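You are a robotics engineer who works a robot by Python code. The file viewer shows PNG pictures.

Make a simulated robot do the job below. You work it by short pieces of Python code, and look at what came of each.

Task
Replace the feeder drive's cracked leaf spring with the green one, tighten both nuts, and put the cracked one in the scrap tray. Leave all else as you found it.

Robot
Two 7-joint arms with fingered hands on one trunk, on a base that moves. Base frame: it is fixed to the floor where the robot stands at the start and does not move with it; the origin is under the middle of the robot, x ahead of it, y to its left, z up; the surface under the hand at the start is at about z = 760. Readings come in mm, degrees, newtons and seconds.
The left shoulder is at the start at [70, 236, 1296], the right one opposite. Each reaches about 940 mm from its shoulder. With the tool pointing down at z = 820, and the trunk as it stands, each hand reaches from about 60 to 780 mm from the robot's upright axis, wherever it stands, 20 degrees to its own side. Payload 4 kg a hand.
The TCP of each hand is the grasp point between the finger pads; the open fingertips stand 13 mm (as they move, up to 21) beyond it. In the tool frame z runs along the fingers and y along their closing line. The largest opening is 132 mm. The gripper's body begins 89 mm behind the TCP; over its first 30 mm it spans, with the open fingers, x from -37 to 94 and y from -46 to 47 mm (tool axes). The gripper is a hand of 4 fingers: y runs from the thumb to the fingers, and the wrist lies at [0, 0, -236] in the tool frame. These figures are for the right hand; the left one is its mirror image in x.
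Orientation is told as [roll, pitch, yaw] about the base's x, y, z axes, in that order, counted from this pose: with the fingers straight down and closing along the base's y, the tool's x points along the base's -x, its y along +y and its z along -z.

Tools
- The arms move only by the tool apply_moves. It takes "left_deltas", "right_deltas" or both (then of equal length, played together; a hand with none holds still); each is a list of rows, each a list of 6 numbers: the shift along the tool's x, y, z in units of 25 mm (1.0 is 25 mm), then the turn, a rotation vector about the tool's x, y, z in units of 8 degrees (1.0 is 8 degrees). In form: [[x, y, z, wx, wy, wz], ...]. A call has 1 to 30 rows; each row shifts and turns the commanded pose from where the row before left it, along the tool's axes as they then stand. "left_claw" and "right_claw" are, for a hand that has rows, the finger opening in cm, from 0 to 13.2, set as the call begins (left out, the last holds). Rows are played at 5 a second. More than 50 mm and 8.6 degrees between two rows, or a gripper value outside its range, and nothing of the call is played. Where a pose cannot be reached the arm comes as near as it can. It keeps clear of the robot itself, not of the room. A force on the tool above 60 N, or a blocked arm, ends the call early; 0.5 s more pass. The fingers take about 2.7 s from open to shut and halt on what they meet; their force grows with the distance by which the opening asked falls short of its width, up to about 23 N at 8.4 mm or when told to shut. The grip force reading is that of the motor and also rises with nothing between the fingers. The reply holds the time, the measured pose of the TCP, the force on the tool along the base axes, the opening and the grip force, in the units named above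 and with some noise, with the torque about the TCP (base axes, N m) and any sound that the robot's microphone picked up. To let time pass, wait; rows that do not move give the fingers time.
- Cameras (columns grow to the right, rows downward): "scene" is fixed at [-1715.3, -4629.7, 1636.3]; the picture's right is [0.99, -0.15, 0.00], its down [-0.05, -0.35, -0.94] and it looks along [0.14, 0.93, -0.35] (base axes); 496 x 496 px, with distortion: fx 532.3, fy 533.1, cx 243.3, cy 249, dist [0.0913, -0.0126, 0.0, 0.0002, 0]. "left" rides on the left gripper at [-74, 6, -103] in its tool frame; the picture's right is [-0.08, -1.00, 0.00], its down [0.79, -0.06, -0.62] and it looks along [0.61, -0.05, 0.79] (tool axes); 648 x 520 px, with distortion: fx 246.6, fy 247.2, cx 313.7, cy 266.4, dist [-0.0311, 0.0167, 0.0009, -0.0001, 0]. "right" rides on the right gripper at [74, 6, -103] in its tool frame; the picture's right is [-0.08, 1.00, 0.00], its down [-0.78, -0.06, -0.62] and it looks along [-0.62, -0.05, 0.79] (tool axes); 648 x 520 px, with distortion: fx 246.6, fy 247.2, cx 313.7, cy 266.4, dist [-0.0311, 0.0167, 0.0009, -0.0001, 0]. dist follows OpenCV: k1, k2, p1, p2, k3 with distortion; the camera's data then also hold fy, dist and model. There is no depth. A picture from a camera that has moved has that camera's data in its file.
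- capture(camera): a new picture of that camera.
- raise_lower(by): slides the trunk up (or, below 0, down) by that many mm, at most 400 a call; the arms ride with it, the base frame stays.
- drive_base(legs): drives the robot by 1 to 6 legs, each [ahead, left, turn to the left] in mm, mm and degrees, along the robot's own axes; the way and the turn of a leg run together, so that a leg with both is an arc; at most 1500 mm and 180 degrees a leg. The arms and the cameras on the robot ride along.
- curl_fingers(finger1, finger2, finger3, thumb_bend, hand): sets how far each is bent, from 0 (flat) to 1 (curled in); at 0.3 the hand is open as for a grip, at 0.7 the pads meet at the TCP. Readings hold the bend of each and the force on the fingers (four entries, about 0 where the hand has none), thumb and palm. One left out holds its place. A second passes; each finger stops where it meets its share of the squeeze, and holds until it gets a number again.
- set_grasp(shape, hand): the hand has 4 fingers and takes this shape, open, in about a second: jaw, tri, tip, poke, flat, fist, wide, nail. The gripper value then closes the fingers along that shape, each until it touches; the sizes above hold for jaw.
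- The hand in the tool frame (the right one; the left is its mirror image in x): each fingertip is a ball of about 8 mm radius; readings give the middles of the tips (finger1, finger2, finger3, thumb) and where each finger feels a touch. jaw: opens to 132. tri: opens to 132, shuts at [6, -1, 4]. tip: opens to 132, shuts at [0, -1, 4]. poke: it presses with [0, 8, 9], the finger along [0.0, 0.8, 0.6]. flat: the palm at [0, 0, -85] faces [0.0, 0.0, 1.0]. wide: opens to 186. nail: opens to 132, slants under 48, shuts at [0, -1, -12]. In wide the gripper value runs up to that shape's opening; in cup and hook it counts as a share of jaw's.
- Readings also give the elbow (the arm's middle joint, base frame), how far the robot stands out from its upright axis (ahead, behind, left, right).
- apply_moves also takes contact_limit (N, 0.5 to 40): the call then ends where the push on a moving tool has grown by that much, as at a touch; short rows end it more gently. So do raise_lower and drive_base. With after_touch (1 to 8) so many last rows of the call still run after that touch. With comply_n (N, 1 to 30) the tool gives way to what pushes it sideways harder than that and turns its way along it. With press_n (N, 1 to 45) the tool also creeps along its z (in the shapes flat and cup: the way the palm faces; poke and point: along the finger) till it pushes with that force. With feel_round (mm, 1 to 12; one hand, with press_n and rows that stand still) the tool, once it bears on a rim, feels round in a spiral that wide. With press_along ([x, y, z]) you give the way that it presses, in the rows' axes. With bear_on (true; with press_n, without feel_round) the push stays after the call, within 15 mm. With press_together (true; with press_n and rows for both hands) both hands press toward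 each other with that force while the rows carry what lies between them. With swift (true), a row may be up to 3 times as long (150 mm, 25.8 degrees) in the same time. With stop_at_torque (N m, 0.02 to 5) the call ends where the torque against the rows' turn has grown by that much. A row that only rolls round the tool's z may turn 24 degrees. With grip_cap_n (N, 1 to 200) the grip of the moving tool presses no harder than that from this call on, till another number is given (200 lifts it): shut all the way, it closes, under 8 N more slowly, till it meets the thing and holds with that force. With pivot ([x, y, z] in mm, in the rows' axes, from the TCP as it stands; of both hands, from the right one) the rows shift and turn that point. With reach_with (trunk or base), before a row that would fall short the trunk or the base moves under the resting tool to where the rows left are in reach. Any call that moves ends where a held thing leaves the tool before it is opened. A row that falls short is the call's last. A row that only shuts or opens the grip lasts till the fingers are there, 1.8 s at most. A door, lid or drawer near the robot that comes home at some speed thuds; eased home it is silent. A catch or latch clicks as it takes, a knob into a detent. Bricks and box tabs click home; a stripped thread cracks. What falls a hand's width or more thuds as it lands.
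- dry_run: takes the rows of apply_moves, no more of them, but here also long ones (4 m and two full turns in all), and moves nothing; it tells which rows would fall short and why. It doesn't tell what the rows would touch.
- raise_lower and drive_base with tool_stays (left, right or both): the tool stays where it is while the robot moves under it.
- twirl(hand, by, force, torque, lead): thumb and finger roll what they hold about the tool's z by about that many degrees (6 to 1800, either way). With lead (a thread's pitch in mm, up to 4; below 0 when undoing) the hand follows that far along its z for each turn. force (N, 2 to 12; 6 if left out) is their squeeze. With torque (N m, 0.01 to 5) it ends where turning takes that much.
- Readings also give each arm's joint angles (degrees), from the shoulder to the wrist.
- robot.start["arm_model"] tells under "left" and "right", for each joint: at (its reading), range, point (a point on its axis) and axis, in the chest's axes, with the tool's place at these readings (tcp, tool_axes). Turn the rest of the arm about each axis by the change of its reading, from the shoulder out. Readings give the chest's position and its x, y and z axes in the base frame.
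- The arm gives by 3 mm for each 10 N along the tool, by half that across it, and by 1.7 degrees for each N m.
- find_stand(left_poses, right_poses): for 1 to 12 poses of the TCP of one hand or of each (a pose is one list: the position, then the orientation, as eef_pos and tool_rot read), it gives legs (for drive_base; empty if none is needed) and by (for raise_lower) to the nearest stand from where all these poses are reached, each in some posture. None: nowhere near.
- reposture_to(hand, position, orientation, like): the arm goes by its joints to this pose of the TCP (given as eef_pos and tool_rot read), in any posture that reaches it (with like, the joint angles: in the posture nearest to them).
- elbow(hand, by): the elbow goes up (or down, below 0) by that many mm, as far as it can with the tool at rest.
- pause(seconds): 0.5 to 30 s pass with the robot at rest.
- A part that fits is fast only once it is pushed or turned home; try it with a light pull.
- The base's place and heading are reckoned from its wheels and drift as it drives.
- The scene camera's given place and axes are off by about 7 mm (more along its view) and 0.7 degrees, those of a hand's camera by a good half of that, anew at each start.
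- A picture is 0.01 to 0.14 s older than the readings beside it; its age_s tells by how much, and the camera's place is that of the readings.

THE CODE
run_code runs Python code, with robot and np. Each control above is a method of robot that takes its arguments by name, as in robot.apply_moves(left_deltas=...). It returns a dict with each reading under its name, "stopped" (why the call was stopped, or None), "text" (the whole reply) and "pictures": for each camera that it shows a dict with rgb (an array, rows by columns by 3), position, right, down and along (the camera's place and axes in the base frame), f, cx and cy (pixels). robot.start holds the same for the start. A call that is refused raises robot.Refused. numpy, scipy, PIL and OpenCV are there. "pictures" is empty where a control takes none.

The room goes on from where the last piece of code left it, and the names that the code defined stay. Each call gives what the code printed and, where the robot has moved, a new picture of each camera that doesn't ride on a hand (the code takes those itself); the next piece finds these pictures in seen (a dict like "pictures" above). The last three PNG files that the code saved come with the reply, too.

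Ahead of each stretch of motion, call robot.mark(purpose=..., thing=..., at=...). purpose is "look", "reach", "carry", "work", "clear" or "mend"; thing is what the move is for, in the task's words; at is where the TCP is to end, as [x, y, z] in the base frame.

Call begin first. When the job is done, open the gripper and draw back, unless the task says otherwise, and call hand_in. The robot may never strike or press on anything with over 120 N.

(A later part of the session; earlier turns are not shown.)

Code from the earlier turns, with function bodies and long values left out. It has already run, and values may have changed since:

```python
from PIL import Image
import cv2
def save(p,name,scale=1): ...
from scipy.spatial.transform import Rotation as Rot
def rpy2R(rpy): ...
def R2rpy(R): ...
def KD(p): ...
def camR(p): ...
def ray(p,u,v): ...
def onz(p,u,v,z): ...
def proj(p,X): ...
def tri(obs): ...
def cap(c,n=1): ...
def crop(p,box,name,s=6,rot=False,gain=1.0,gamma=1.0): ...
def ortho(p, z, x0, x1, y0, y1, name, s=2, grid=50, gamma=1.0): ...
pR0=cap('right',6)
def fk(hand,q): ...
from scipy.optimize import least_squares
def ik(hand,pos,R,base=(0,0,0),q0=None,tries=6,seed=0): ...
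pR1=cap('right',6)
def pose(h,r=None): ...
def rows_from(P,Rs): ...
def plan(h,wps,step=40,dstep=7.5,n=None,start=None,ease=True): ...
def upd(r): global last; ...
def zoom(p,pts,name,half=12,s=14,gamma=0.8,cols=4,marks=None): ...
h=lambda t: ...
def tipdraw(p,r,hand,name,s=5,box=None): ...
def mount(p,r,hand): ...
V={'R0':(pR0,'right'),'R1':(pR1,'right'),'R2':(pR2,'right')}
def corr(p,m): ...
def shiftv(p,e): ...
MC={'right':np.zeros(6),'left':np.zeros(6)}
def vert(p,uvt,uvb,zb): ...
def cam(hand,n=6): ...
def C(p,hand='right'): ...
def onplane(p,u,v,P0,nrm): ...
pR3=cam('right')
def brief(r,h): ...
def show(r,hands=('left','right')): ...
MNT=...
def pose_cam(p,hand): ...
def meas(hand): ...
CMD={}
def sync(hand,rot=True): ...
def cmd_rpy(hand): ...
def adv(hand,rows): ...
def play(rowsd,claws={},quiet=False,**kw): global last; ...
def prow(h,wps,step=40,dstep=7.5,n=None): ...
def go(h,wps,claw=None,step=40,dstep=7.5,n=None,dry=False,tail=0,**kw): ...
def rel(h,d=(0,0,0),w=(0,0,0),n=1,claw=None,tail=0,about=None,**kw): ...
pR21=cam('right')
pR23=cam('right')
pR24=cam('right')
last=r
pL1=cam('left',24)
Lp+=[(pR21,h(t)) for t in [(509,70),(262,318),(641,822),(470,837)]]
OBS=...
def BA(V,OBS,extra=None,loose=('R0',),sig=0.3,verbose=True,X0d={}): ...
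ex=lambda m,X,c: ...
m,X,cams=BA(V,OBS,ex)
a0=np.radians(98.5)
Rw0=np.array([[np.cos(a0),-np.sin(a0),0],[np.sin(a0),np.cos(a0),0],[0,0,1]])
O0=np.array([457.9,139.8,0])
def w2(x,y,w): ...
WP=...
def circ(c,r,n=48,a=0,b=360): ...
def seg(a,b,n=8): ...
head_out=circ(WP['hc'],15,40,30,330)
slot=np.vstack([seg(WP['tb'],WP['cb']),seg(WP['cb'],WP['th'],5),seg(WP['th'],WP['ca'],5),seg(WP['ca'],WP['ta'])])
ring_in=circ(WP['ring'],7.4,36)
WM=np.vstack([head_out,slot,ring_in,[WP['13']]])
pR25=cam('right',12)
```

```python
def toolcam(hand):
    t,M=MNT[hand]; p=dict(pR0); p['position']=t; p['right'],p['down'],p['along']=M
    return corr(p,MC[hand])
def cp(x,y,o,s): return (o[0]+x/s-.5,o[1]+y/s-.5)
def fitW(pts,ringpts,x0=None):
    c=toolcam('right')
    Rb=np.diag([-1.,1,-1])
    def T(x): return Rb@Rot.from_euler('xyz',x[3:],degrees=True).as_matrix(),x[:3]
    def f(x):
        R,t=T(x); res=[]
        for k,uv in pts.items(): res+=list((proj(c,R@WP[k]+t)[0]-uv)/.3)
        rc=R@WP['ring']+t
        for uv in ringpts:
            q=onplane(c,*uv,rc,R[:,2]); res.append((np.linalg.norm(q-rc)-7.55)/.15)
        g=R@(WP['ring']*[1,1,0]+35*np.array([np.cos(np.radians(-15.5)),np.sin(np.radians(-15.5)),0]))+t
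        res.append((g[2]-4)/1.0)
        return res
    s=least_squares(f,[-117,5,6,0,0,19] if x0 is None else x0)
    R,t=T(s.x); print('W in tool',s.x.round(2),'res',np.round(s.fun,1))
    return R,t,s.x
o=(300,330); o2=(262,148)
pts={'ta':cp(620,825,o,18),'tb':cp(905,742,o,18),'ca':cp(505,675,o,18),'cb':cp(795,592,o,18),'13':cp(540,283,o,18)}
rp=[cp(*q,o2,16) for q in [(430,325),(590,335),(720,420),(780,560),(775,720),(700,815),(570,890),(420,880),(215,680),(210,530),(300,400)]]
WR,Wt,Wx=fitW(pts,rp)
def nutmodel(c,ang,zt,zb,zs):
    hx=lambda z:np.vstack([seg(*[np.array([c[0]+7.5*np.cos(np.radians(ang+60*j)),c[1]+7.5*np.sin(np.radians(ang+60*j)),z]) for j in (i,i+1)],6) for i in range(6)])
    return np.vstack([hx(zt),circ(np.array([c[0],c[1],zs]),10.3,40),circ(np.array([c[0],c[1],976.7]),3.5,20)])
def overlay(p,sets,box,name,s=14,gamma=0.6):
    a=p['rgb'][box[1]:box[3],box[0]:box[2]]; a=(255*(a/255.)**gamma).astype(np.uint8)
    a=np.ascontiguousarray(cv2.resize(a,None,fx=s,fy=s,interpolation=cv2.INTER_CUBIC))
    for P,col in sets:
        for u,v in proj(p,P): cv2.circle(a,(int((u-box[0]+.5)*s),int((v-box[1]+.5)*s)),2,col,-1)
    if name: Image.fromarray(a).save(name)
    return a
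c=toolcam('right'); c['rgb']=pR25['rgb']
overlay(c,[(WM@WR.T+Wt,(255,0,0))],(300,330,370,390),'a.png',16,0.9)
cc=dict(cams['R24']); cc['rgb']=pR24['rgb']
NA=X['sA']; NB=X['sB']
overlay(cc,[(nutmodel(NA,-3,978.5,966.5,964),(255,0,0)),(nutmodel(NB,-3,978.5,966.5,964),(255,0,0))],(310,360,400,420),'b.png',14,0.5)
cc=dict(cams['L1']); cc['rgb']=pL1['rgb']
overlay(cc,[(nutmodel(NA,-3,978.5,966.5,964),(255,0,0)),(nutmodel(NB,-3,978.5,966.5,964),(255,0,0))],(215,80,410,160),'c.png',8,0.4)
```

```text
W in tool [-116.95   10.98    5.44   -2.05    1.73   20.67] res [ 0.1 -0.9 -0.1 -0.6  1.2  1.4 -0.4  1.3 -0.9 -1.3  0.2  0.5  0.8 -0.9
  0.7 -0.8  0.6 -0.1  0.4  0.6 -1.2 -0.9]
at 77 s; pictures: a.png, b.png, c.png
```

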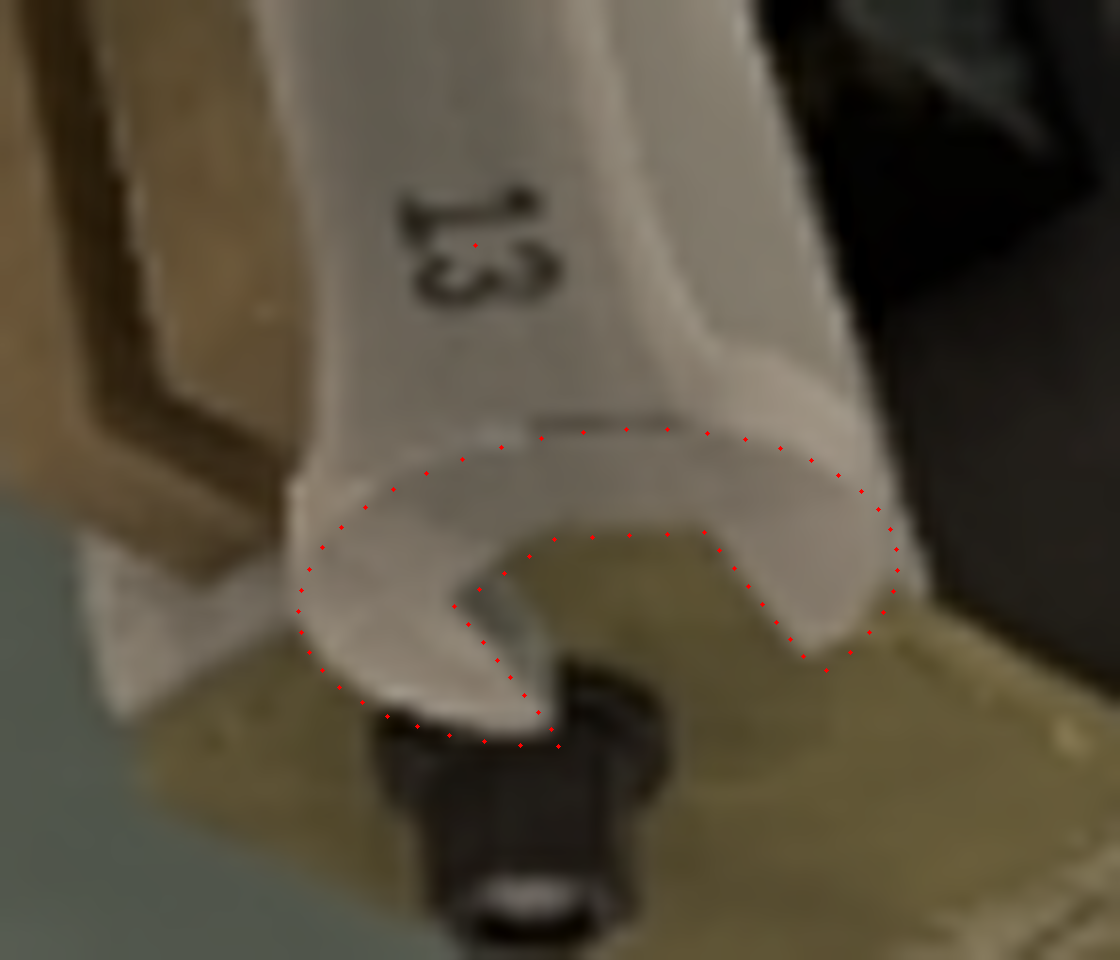

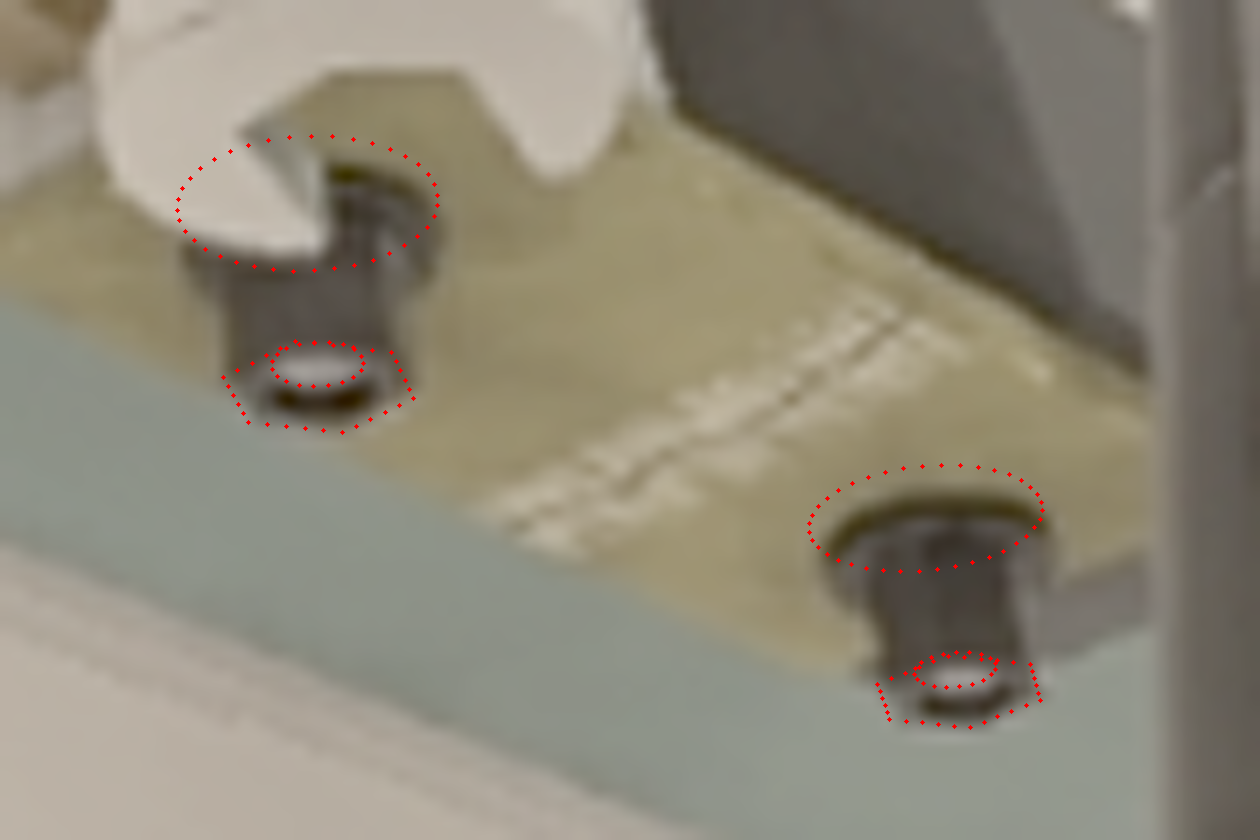

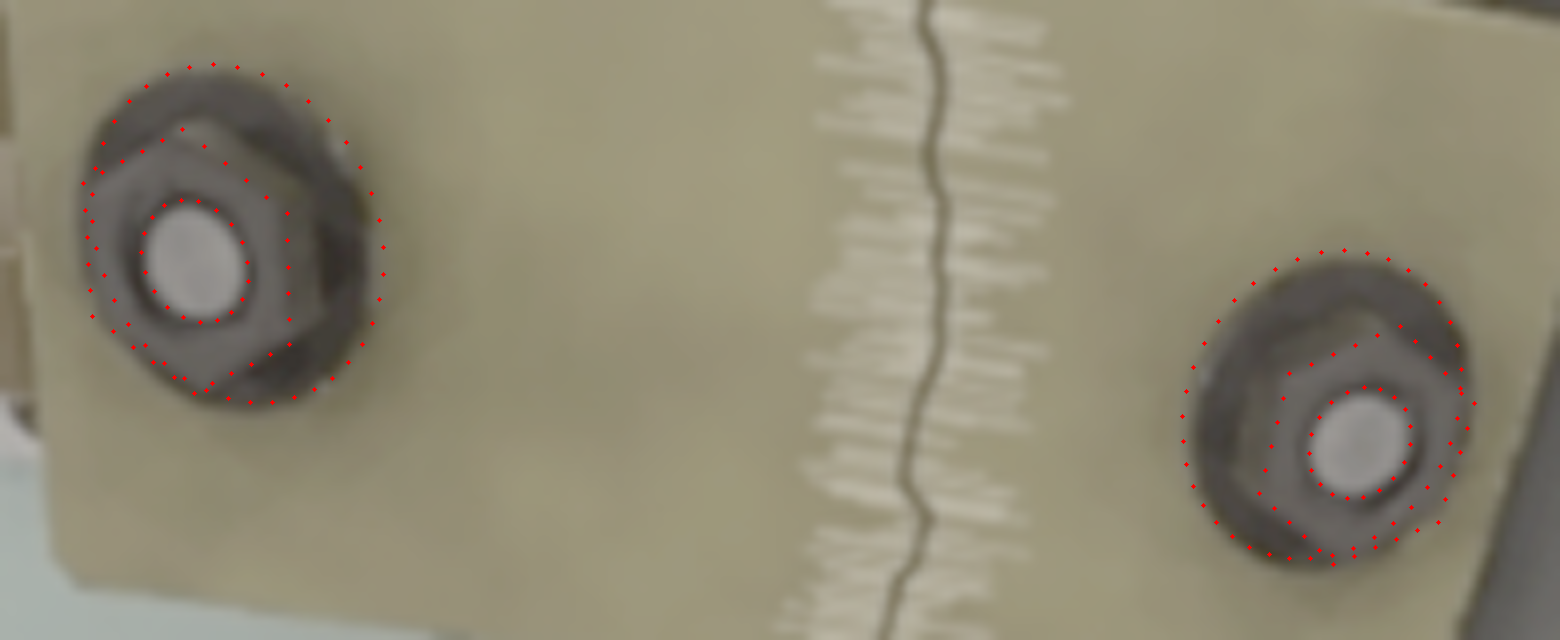

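```python
def Rz(a): return Rot.from_euler('z',a,degrees=True).as_matrix()
def dirv(a): return np.array([np.cos(np.radians(a)),np.sin(np.radians(a)),0])
def wtarget(seat,ang):
    R=Rz(ang)@WR.T; P=np.array(seat,float)-R@Wt
    e=R2rpy(R); return P,e
NA=np.array([614.5,313.6,973.]); NB=np.array([619.0,393.3,973.])
P,e=wtarget(NA-24*dirv(57)+[0,0,0.5],57); print(P,e)
robot.mark(purpose='reach',thing='near nut',at=[float(v) for v in wtarget(NA,57)[0]])
r=go('right',[(P-14*dirv(57)+[0,0,6],e),(P,e)],step=18,dstep=5); brief(r,'right')
pR26=cam('right',8); rR26=last; pL2=cam('left',8); rL2=last
def wpose():
    P,R=meas('right'); return R@WR,P+R@Wt
Rw,tw=wpose(); print(tw,Rot.from_matrix(Rw).as_euler('xyz',degrees=True))
ZT,ZS=978.5,966.3
def nutmodel(c,ang,zt=978.5,zs=966.3):
    hx=lambda z:np.vstack([seg(*[np.array([c[0]+7.5*np.cos(np.radians(ang+60*j)),c[1]+7.5*np.sin(np.radians(ang+60*j)),z]) for j in (i,i+1)],6) for i in range(6)])
    return np.vstack([hx(zt),circ(np.array([c[0],c[1],zs]),10,40)])
def both(pr,pl,N,ang,name='a.png'):
    Pc,Rc=pose_cam(pr,'right'); W=(WM@WR.T+Wt)@Rc.T+Pc
    u,v=proj(C(pr),N)[0].astype(int)
    a=overlay(C(pr),[(W,(255,0,0)),(nutmodel(N,ang),(0,255,255))],(u-35,v-40,u+35,v+20),None,12,0.6)
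    u,v=proj(C(pl,'left'),N)[0].astype(int)
    b=overlay(C(pl,'left'),[(W,(255,0,0)),(nutmodel(N,ang),(0,255,255))],(max(u-90,0),max(v-110,0),max(u-90,0)+130,max(v-110,0)+144),None,5,0.5)
    Image.fromarray(np.hstack([a,b])).save(name)
both(pR26,pL2,NA,57)
```

```text
[513.72188026 215.20175891 976.62909835] [ 2.52494326 -0.89199769 36.27476185]
t 78.0 stopped: None
  right [510.8, 216.2, 976.5] [2.8, -1.2, 36.3] F [0.6, 0.1, -1.1] M [-0.03, 0.03, 0.02] gap 9.0 grip 23.4
  cmd right [513.7 215.2 976.6] [ 2.5 -0.9 36.3]
    bend [0.7, 0.69, 0.68, 0.66]
    finger forces [8.8, 6.2, 6.5, 0.0, 21.5, 0.1]
    fingertips [[22.8, 7.6, 3.7], [-0.5, 9.4, 4.9], [-23.4, 11.4, 5.3], [0.6, -14.9, 2.4]]
    touch [[23.2, 3.1, 4.2], [-1.2, 3.4, 4.3], [-24.3, 5.2, 4.7], [0.9, -9.8, 3.8]]
    joint angles [106.7, 8.0, -108.1, 116.0, -65.7, 7.7, 71.2]
[598.70592902 294.91557685 974.1561741 ] [ 0.07103077 -0.40147679 57.05173564]
at 78 s; pictures: scene, a.png
```

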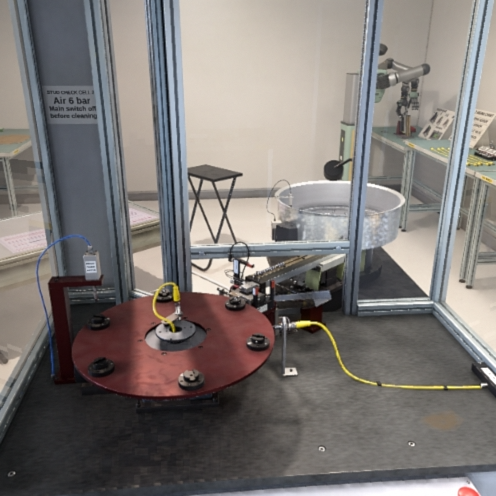

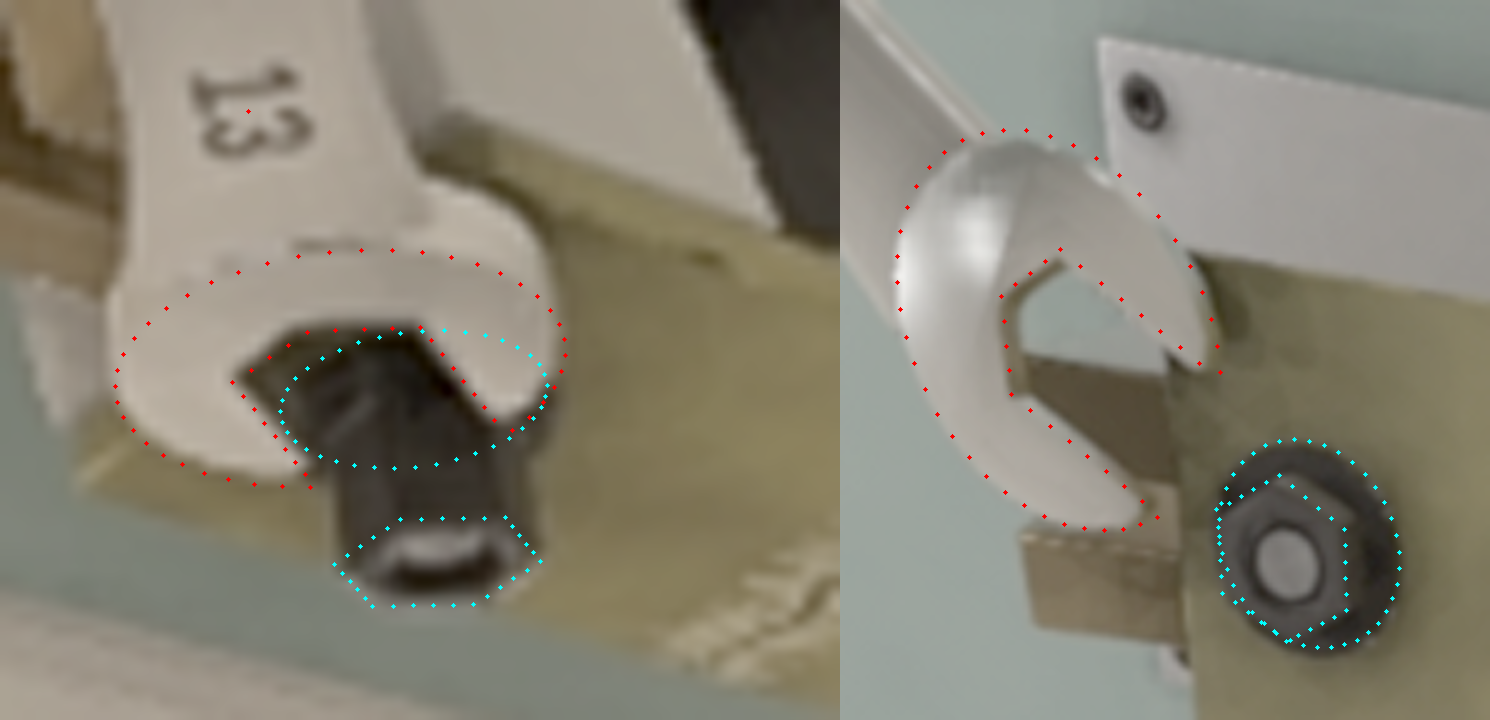

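```python
def slotview(pl,N,ang,z,name,hand='left',u0=-45,u1=15,hw=22,s=16,gamma=0.5):
    # picture in the nut's frame: right = along the slot, up = to its left
    us=np.arange(u0,u1,1/s); vs=np.arange(hw,-hw,-1/s); U,Vv=np.meshgrid(us,vs)
    P=N[None,:]*[1,1,0]+np.outer(U.ravel(),dirv(ang))+np.outer(Vv.ravel(),dirv(ang+90))+[0,0,z]
    uv=proj(C(pl,hand),P).reshape(len(vs),len(us),2).astype(np.float32)
    im=cv2.remap(pl['rgb'],uv[...,0],uv[...,1],cv2.INTER_CUBIC); im=np.ascontiguousarray((255*(im/255.)**gamma).astype(np.uint8))
    for v in [-6.5,0,6.5]: cv2.line(im,(0,int((hw-v)*s)),(im.shape[1],int((hw-v)*s)),(255,255,0),1)
    for u in range(int(np.ceil(u0/5))*5,u1,5):
        cv2.line(im,(int((u-u0)*s),0),(int((u-u0)*s),12),(255,255,0),1); cv2.putText(im,str(u),(int((u-u0)*s)+2,24),0,0.5,(255,255,0),1)
    cv2.line(im,(int(-u0*s),0),(int(-u0*s),im.shape[0]),(255,255,0),1)
    if name: Image.fromarray(im).save(name)
    return im
slotview(pL2,NA,57,976.7,'a.png',s=20)
```

```text
at 78 s; pictures: a.png
```

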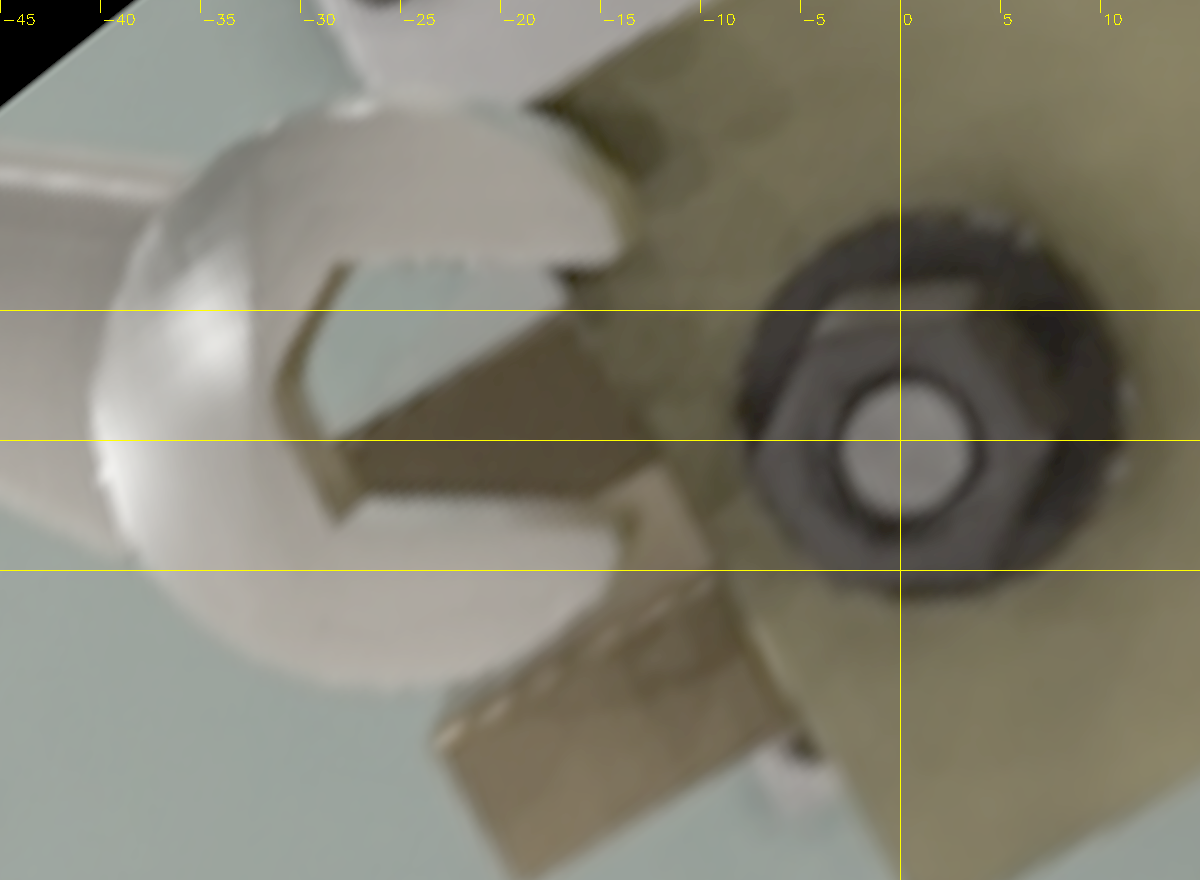

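```python
def wmove(N,ang,du=0,dv=0,dz=0,dth=0,n=2,**kw):
    # turn the wrench by dth about the nut N, and shift along / across the slot direction ang
    P,R=CMD['right']; Pm,Rm=meas('right')
    return rel('right',du*dirv(ang)+dv*dirv(ang+90)+[0,0,dz],(0,0,dth),n=n,about=np.array(N)+(P-Pm),**kw)
r=wmove(NA,60,du=9,dv=-2.6,dz=-1,dth=3.3,n=3)
pL3=cam('left',8); pR27=cam('right',6)
slotview(pL3,NA,60,976,'a.png',s=20)
print(wpose()[1])
```

```text
t 79.1 stopped: None
  right [524.4, 216.7, 975.1] [2.8, -0.9, 39.3] F [-0.4, -0.1, -0.9] M [-0.01, 0.04, -0.02] gap 9.0 grip 23.0
  cmd right [526.2 215.9 975.6] [ 2.5 -0.9 39.6]
[607.81817638 300.09073949 971.31237032]
at 79 s; pictures: scene, a.png
```

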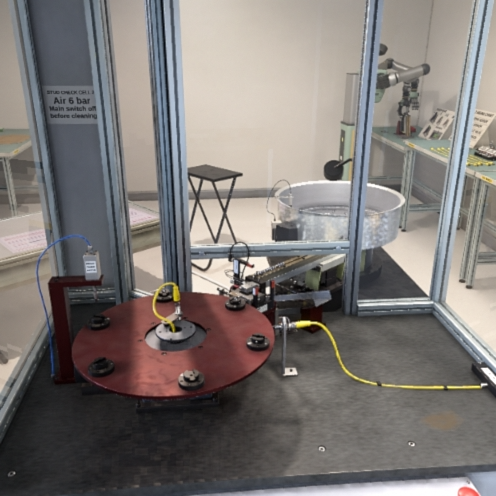

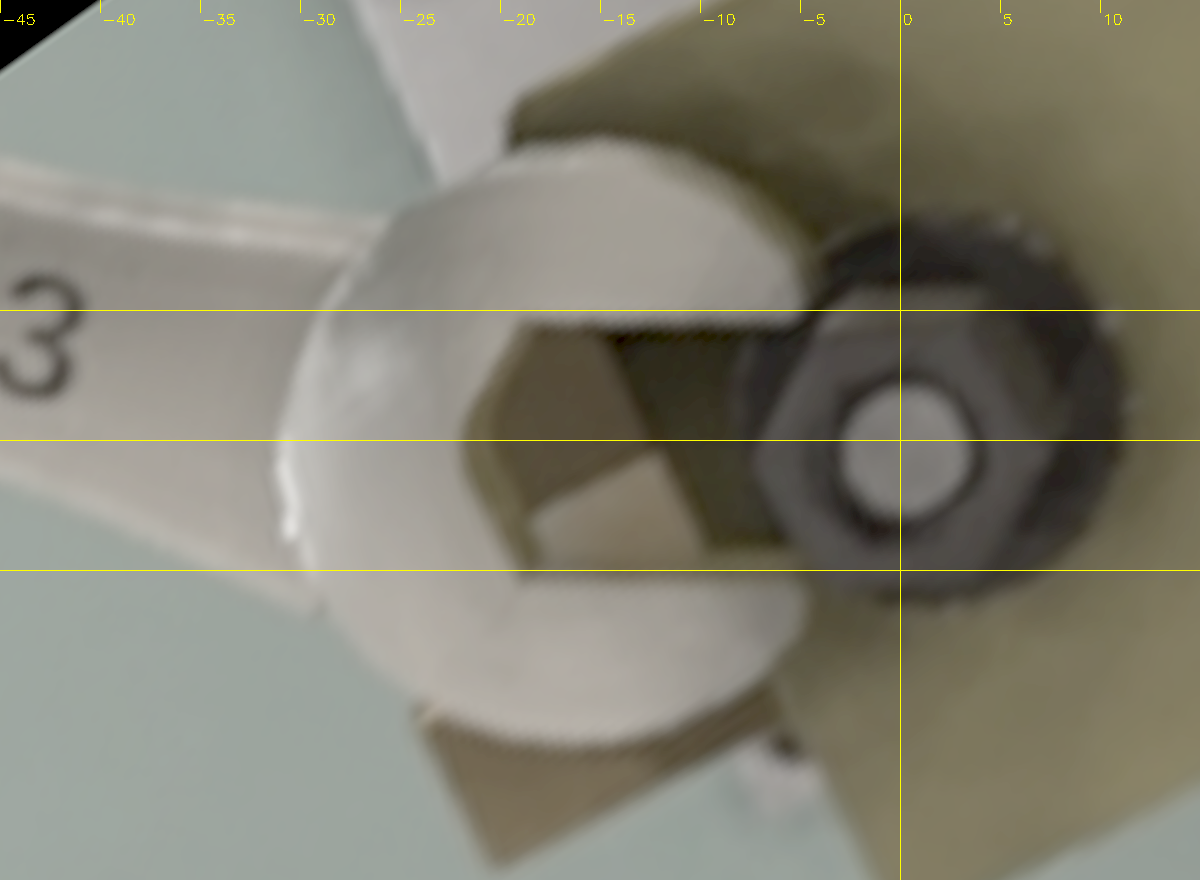

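```python
r=wmove(NA,60,du=15.5,dv=0.15,n=7,contact_limit=4); brief(r,'right')
pL4=cam('left',8); pR28=cam('right',6)
slotview(pL4,NA,60,975.5,'a.png',s=20)
both(pR28,pL4,NA,60,'b.png')
print(wpose()[1])
```

```text
t 80.2 stopped: stopped in row 3 (right hand): the force on the tool changed by as much as was asked; the commanded pose now lies on the row's line, as far along as the tool got
  right [524.3, 218.5, 976.0] [2.8, -0.9, 39.3] F [-1.3, -0.9, -0.2] M [-0.02, -0.01, 0.01] gap 9.0 grip 23.0
  cmd right [524.9 218.2 975.3] [ 2.5 -0.9 39.6]
    bend [0.7, 0.69, 0.68, 0.66]
    finger forces [8.7, 6.2, 6.6, 0.1, 21.6, 0.0]
    fingertips [[22.8, 7.6, 3.7], [-0.5, 9.4, 4.9], [-23.4, 11.4, 5.3], [0.6, -14.9, 2.4]]
    touch [[23.5, 2.8, 4.1], [-0.6, 3.8, 5.4], [-24.3, 6.7, 4.7], [1.1, -9.1, 4.0]]
    joint angles [106.6, 7.6, -108.8, 113.0, -65.6, 9.0, 65.6]
[608.31130553 301.07643649 972.15666581]
at 80 s; pictures: scene, a.png, b.png
```

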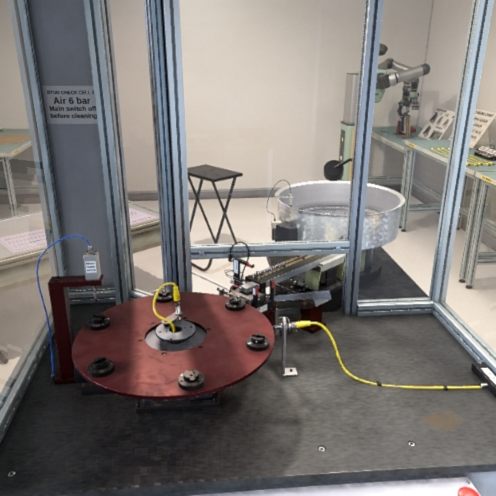

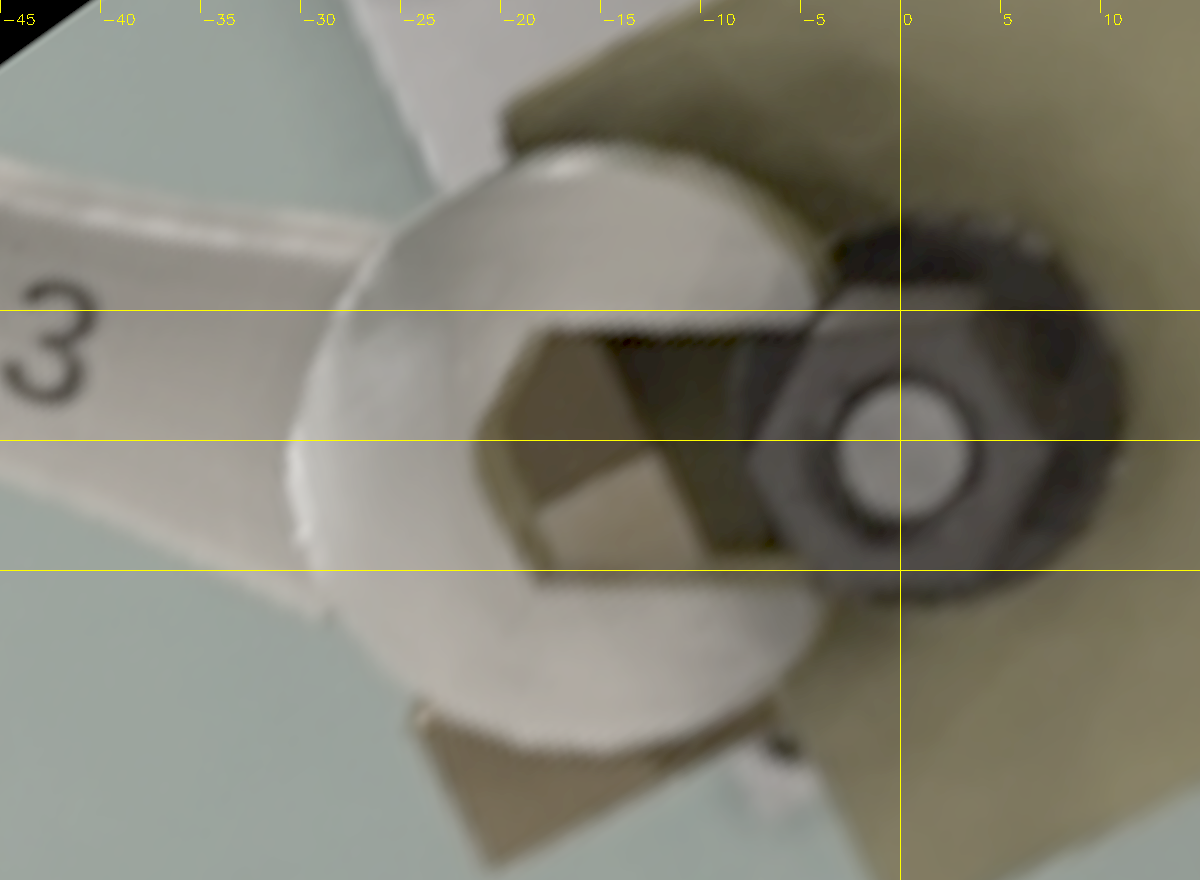

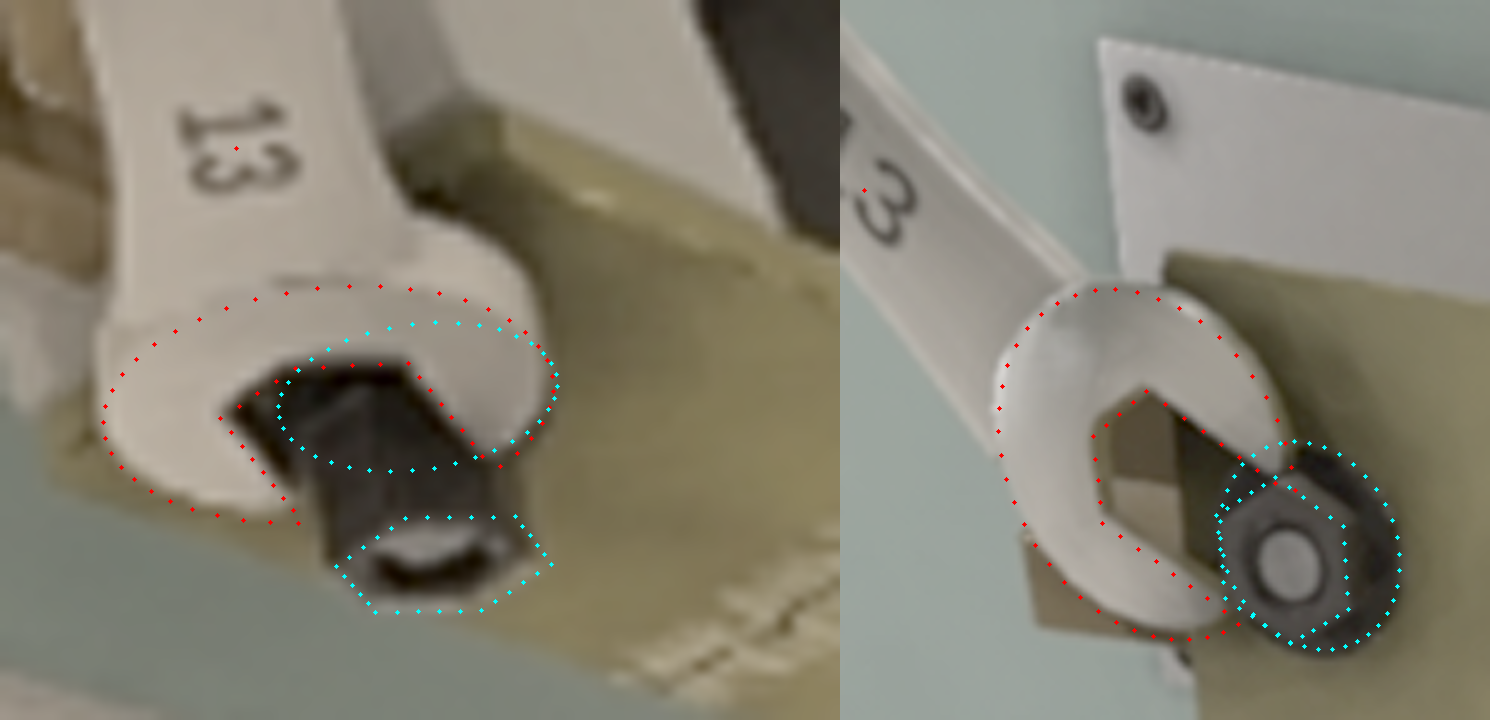

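```python
def wrows(steps):
    # steps: base-frame shifts
    R=CMD['right'][1]; return [[float(v) for v in np.r_[R.T@np.array(s,float)/25,0,0,0]] for s in steps]
st=[0.7*dirv(150)]+[2*dirv(60)]*7
r=play({'right':wrows(st)},contact_limit=5); brief(r,'right')
pL4=cam('left',8); pR28=cam('right',6)
slotview(pL4,NA,60,975.5,'a.png',s=20)
print(wpose()[1])
```

```text
t 82.3 stopped: stopped in row 8 (right hand): the force on the tool changed by as much as was asked; the commanded pose now lies on the row's line, as far along as the tool got
  right [527.6, 225.3, 973.8] [2.8, -0.9, 39.3] F [0.3, 0.2, -0.8] M [-0.01, 0.0, 0.01] gap 9.2 grip 23.3
  cmd right [527.8 225.7 973.8] [ 2.5 -0.9 39.6]
    bend [0.7, 0.69, 0.68, 0.66]
    finger forces [8.7, 6.2, 6.4, 0.0, 21.9, 0.1]
    fingertips [[22.8, 7.6, 3.7], [-0.1, 8.9, 4.9], [-23.4, 11.4, 5.3], [0.6, -14.9, 2.4]]
    touch [[22.4, 3.0, 3.7], [-0.8, 4.5, 4.6], [-23.5, 5.3, 4.9], [0.3, -9.4, 4.2]]
    joint angles [106.3, 6.4, -108.6, 111.3, -65.7, 9.2, 65.3]
[611.18929461 308.56202499 970.73431612]
at 82 s; pictures: scene, a.png
```

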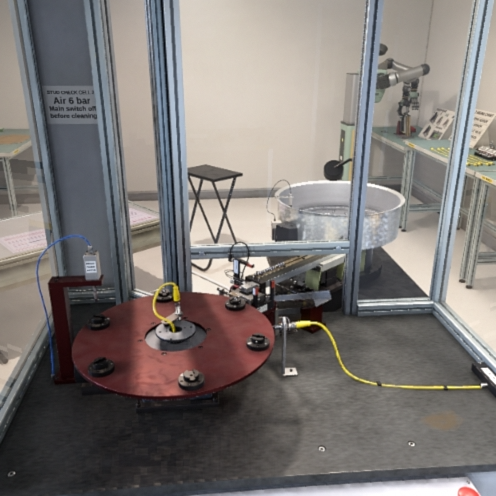

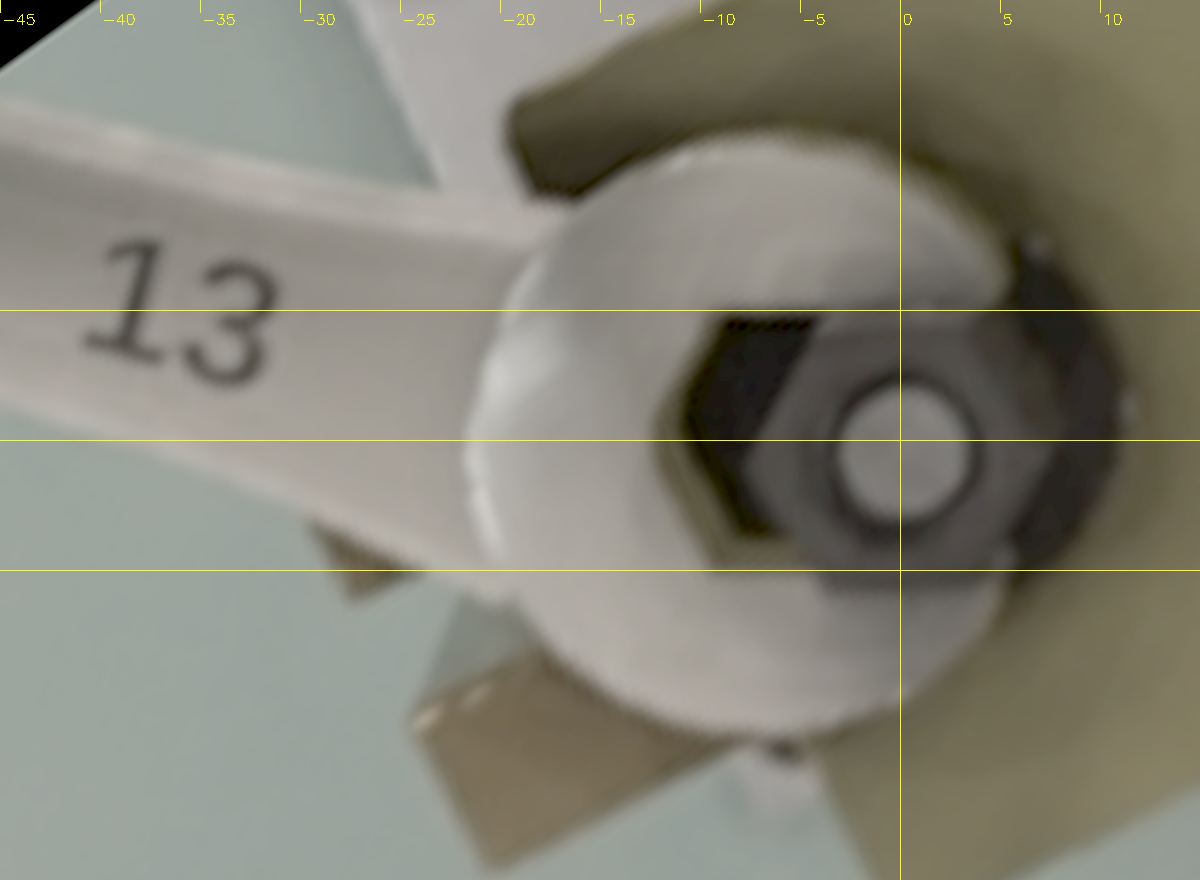

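```python
st=[np.array([0,0,1.0])+1*dirv(60)]+[1.1*dirv(60)]*4
r=play({'right':wrows(st)},contact_limit=6); brief(r,'right')
pL4=cam('left',8); pR28=cam('right',6)
slotview(pL4,NA,60,975.5,'a.png',s=20)
both(pR28,pL4,NA,60,'b.png')
print(wpose()[1])
```

```text
t 83.6 stopped: None
  right [531.9, 231.1, 976.3] [2.8, -0.9, 39.4] F [-2.1, -2.6, -0.9] M [-0.07, -0.02, -0.05] gap 9.2 grip 23.0
  cmd right [530.5 230.4 974.8] [ 2.5 -0.9 39.6]
    bend [0.7, 0.69, 0.68, 0.66]
    finger forces [8.6, 6.3, 6.6, 0.0, 21.8, 0.0]
    fingertips [[22.8, 7.6, 3.7], [-0.1, 8.9, 4.9], [-23.4, 11.4, 5.3], [0.6, -14.9, 2.4]]
    touch [[23.1, 2.8, 4.2], [-0.9, 4.8, 4.7], [-24.0, 5.6, 5.1], [0.9, -9.4, 4.0]]
    joint angles [106.3, 5.7, -108.4, 110.0, -65.9, 9.9, 64.8]
[614.6845294  314.12832715 973.11991406]
at 84 s; pictures: scene, a.png, b.png
```

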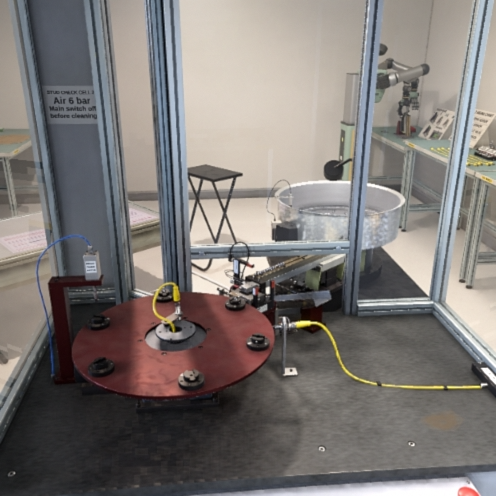

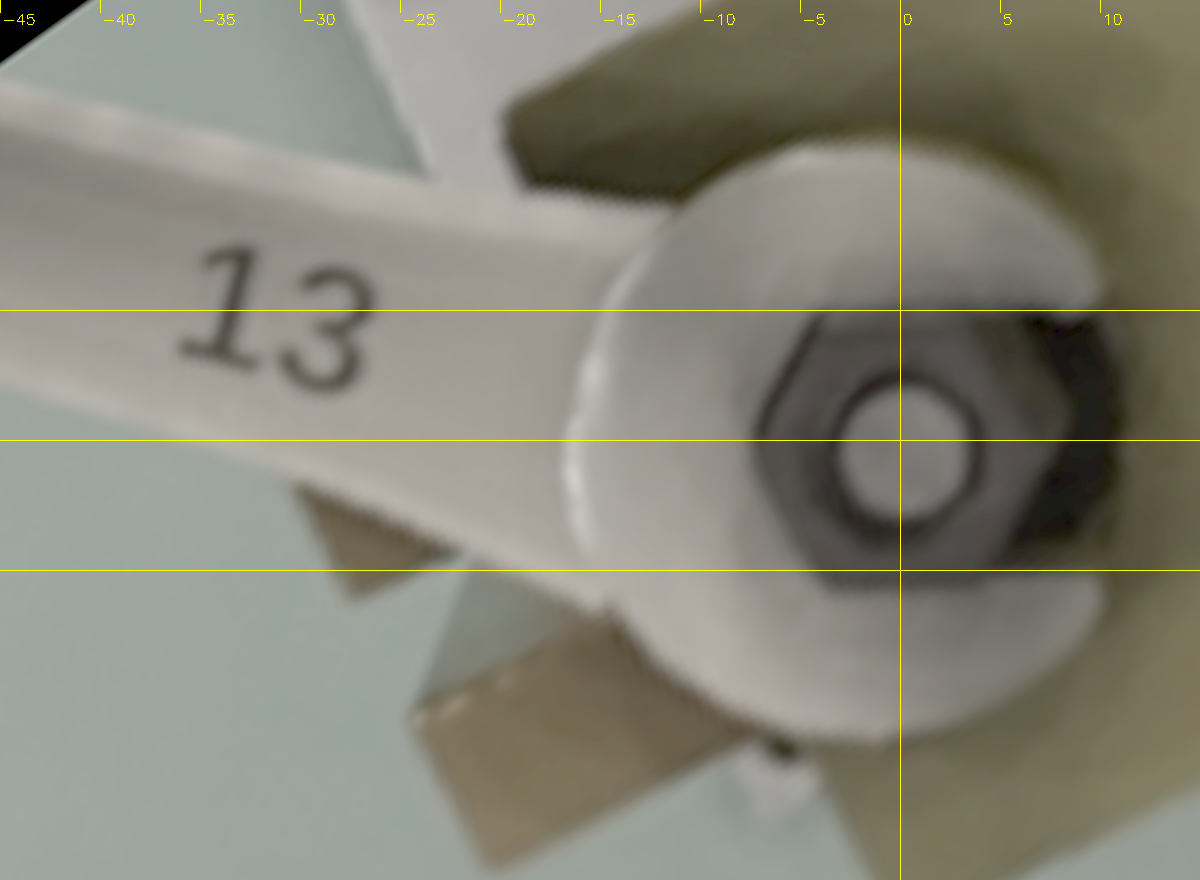

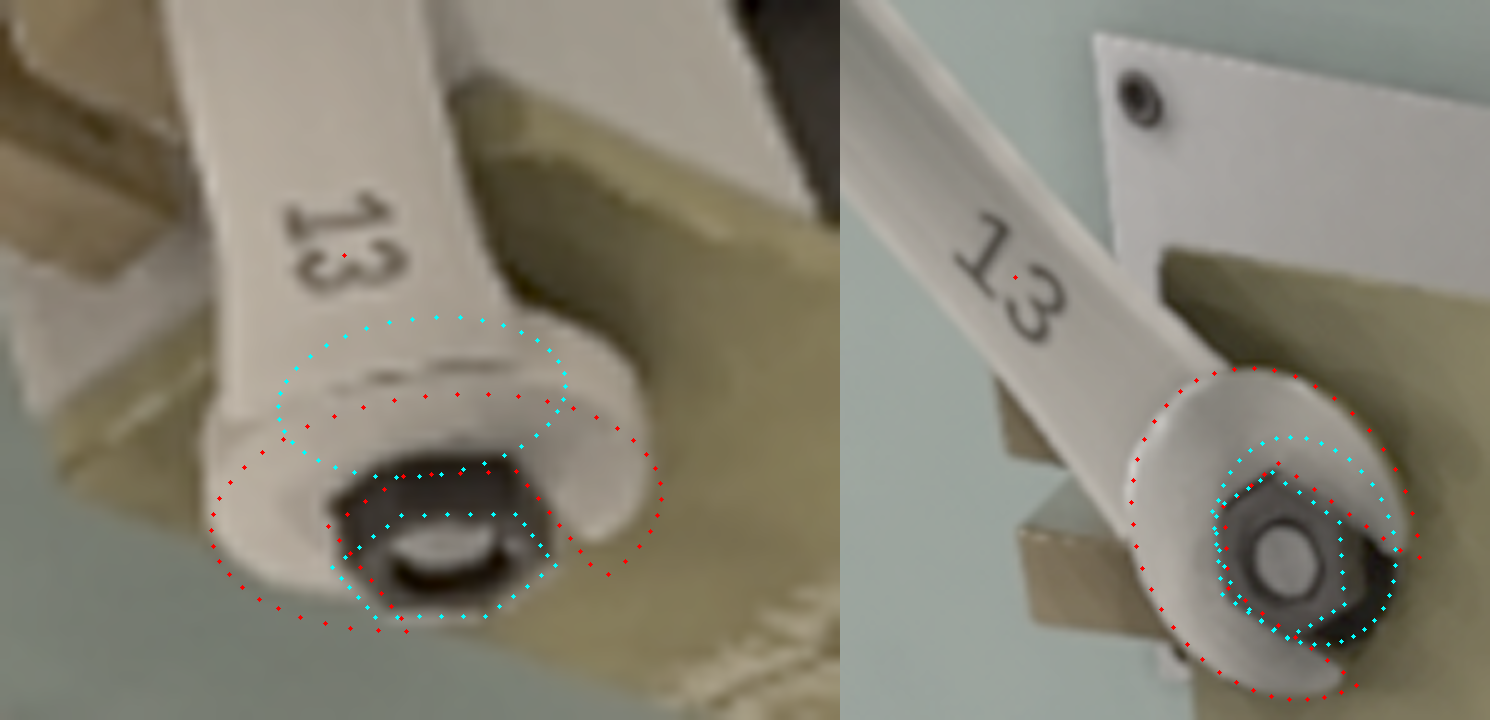

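```python
def torque(r):
    P,R=pose('right',r); arm=-(R@Wt); F=np.array(r.get('right_mean force',r['right_contact_force'])); M=np.array(r['right_moment'])
    t=arm/np.linalg.norm(arm)
    return round(float(np.cross(arm/1000,F)[2]+M[2]),2),round(float(F@t),1),round(float(F[2]),1)
def swing(dth,n,tail=0,**kw):
    P,R=CMD['right']; r=rel('right',(0,0,0),(0,0,dth),n=n,about=P+R@Wt,tail=tail,**kw)
    print('   torque about nut, radial, vertical',torque(r)); return r
robot.mark(purpose='work',thing='near nut',at=[float(v) for v in wtarget(NA,90)[0]])
r=swing(6,4); brief(r,'right')
pL5=cam('left',4); pR29=cam('right',4)
slotview(pL5,NA,60,975.5,'a.png',s=14)
crop(pR29,(220,130,420,410),'b.png',4,gamma=0.7)
```

```text
t 84.8 stopped: None
  right [539.6, 223.0, 975.8] [2.7, -0.7, 45.6] F [-3.1, -1.1, -1.4] M [-0.04, -0.01, -0.03] gap 9.2 grip 23.4
  cmd right [539.7 222.1 974.8] [ 2.5 -0.9 45.6]
   torque about nut, radial, vertical (-0.23, 2.8, -1.4)
    bend [0.7, 0.69, 0.68, 0.66]
    finger forces [9.2, 6.8, 6.6, 0.0, 21.2, 0.0]
    fingertips [[22.8, 7.6, 3.7], [0.1, 10.3, 5.3], [-23.4, 11.4, 5.3], [0.6, -14.9, 2.4]]
    touch [[23.3, 3.4, 4.3], [-0.3, 4.8, 5.5], [-24.5, 5.9, 5.6], [-0.1, -9.0, 4.3]]
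    joint angles [106.8, 6.7, -109.6, 109.3, -65.2, 10.7, 56.8]
at 85 s; pictures: scene, a.png, b.png
```

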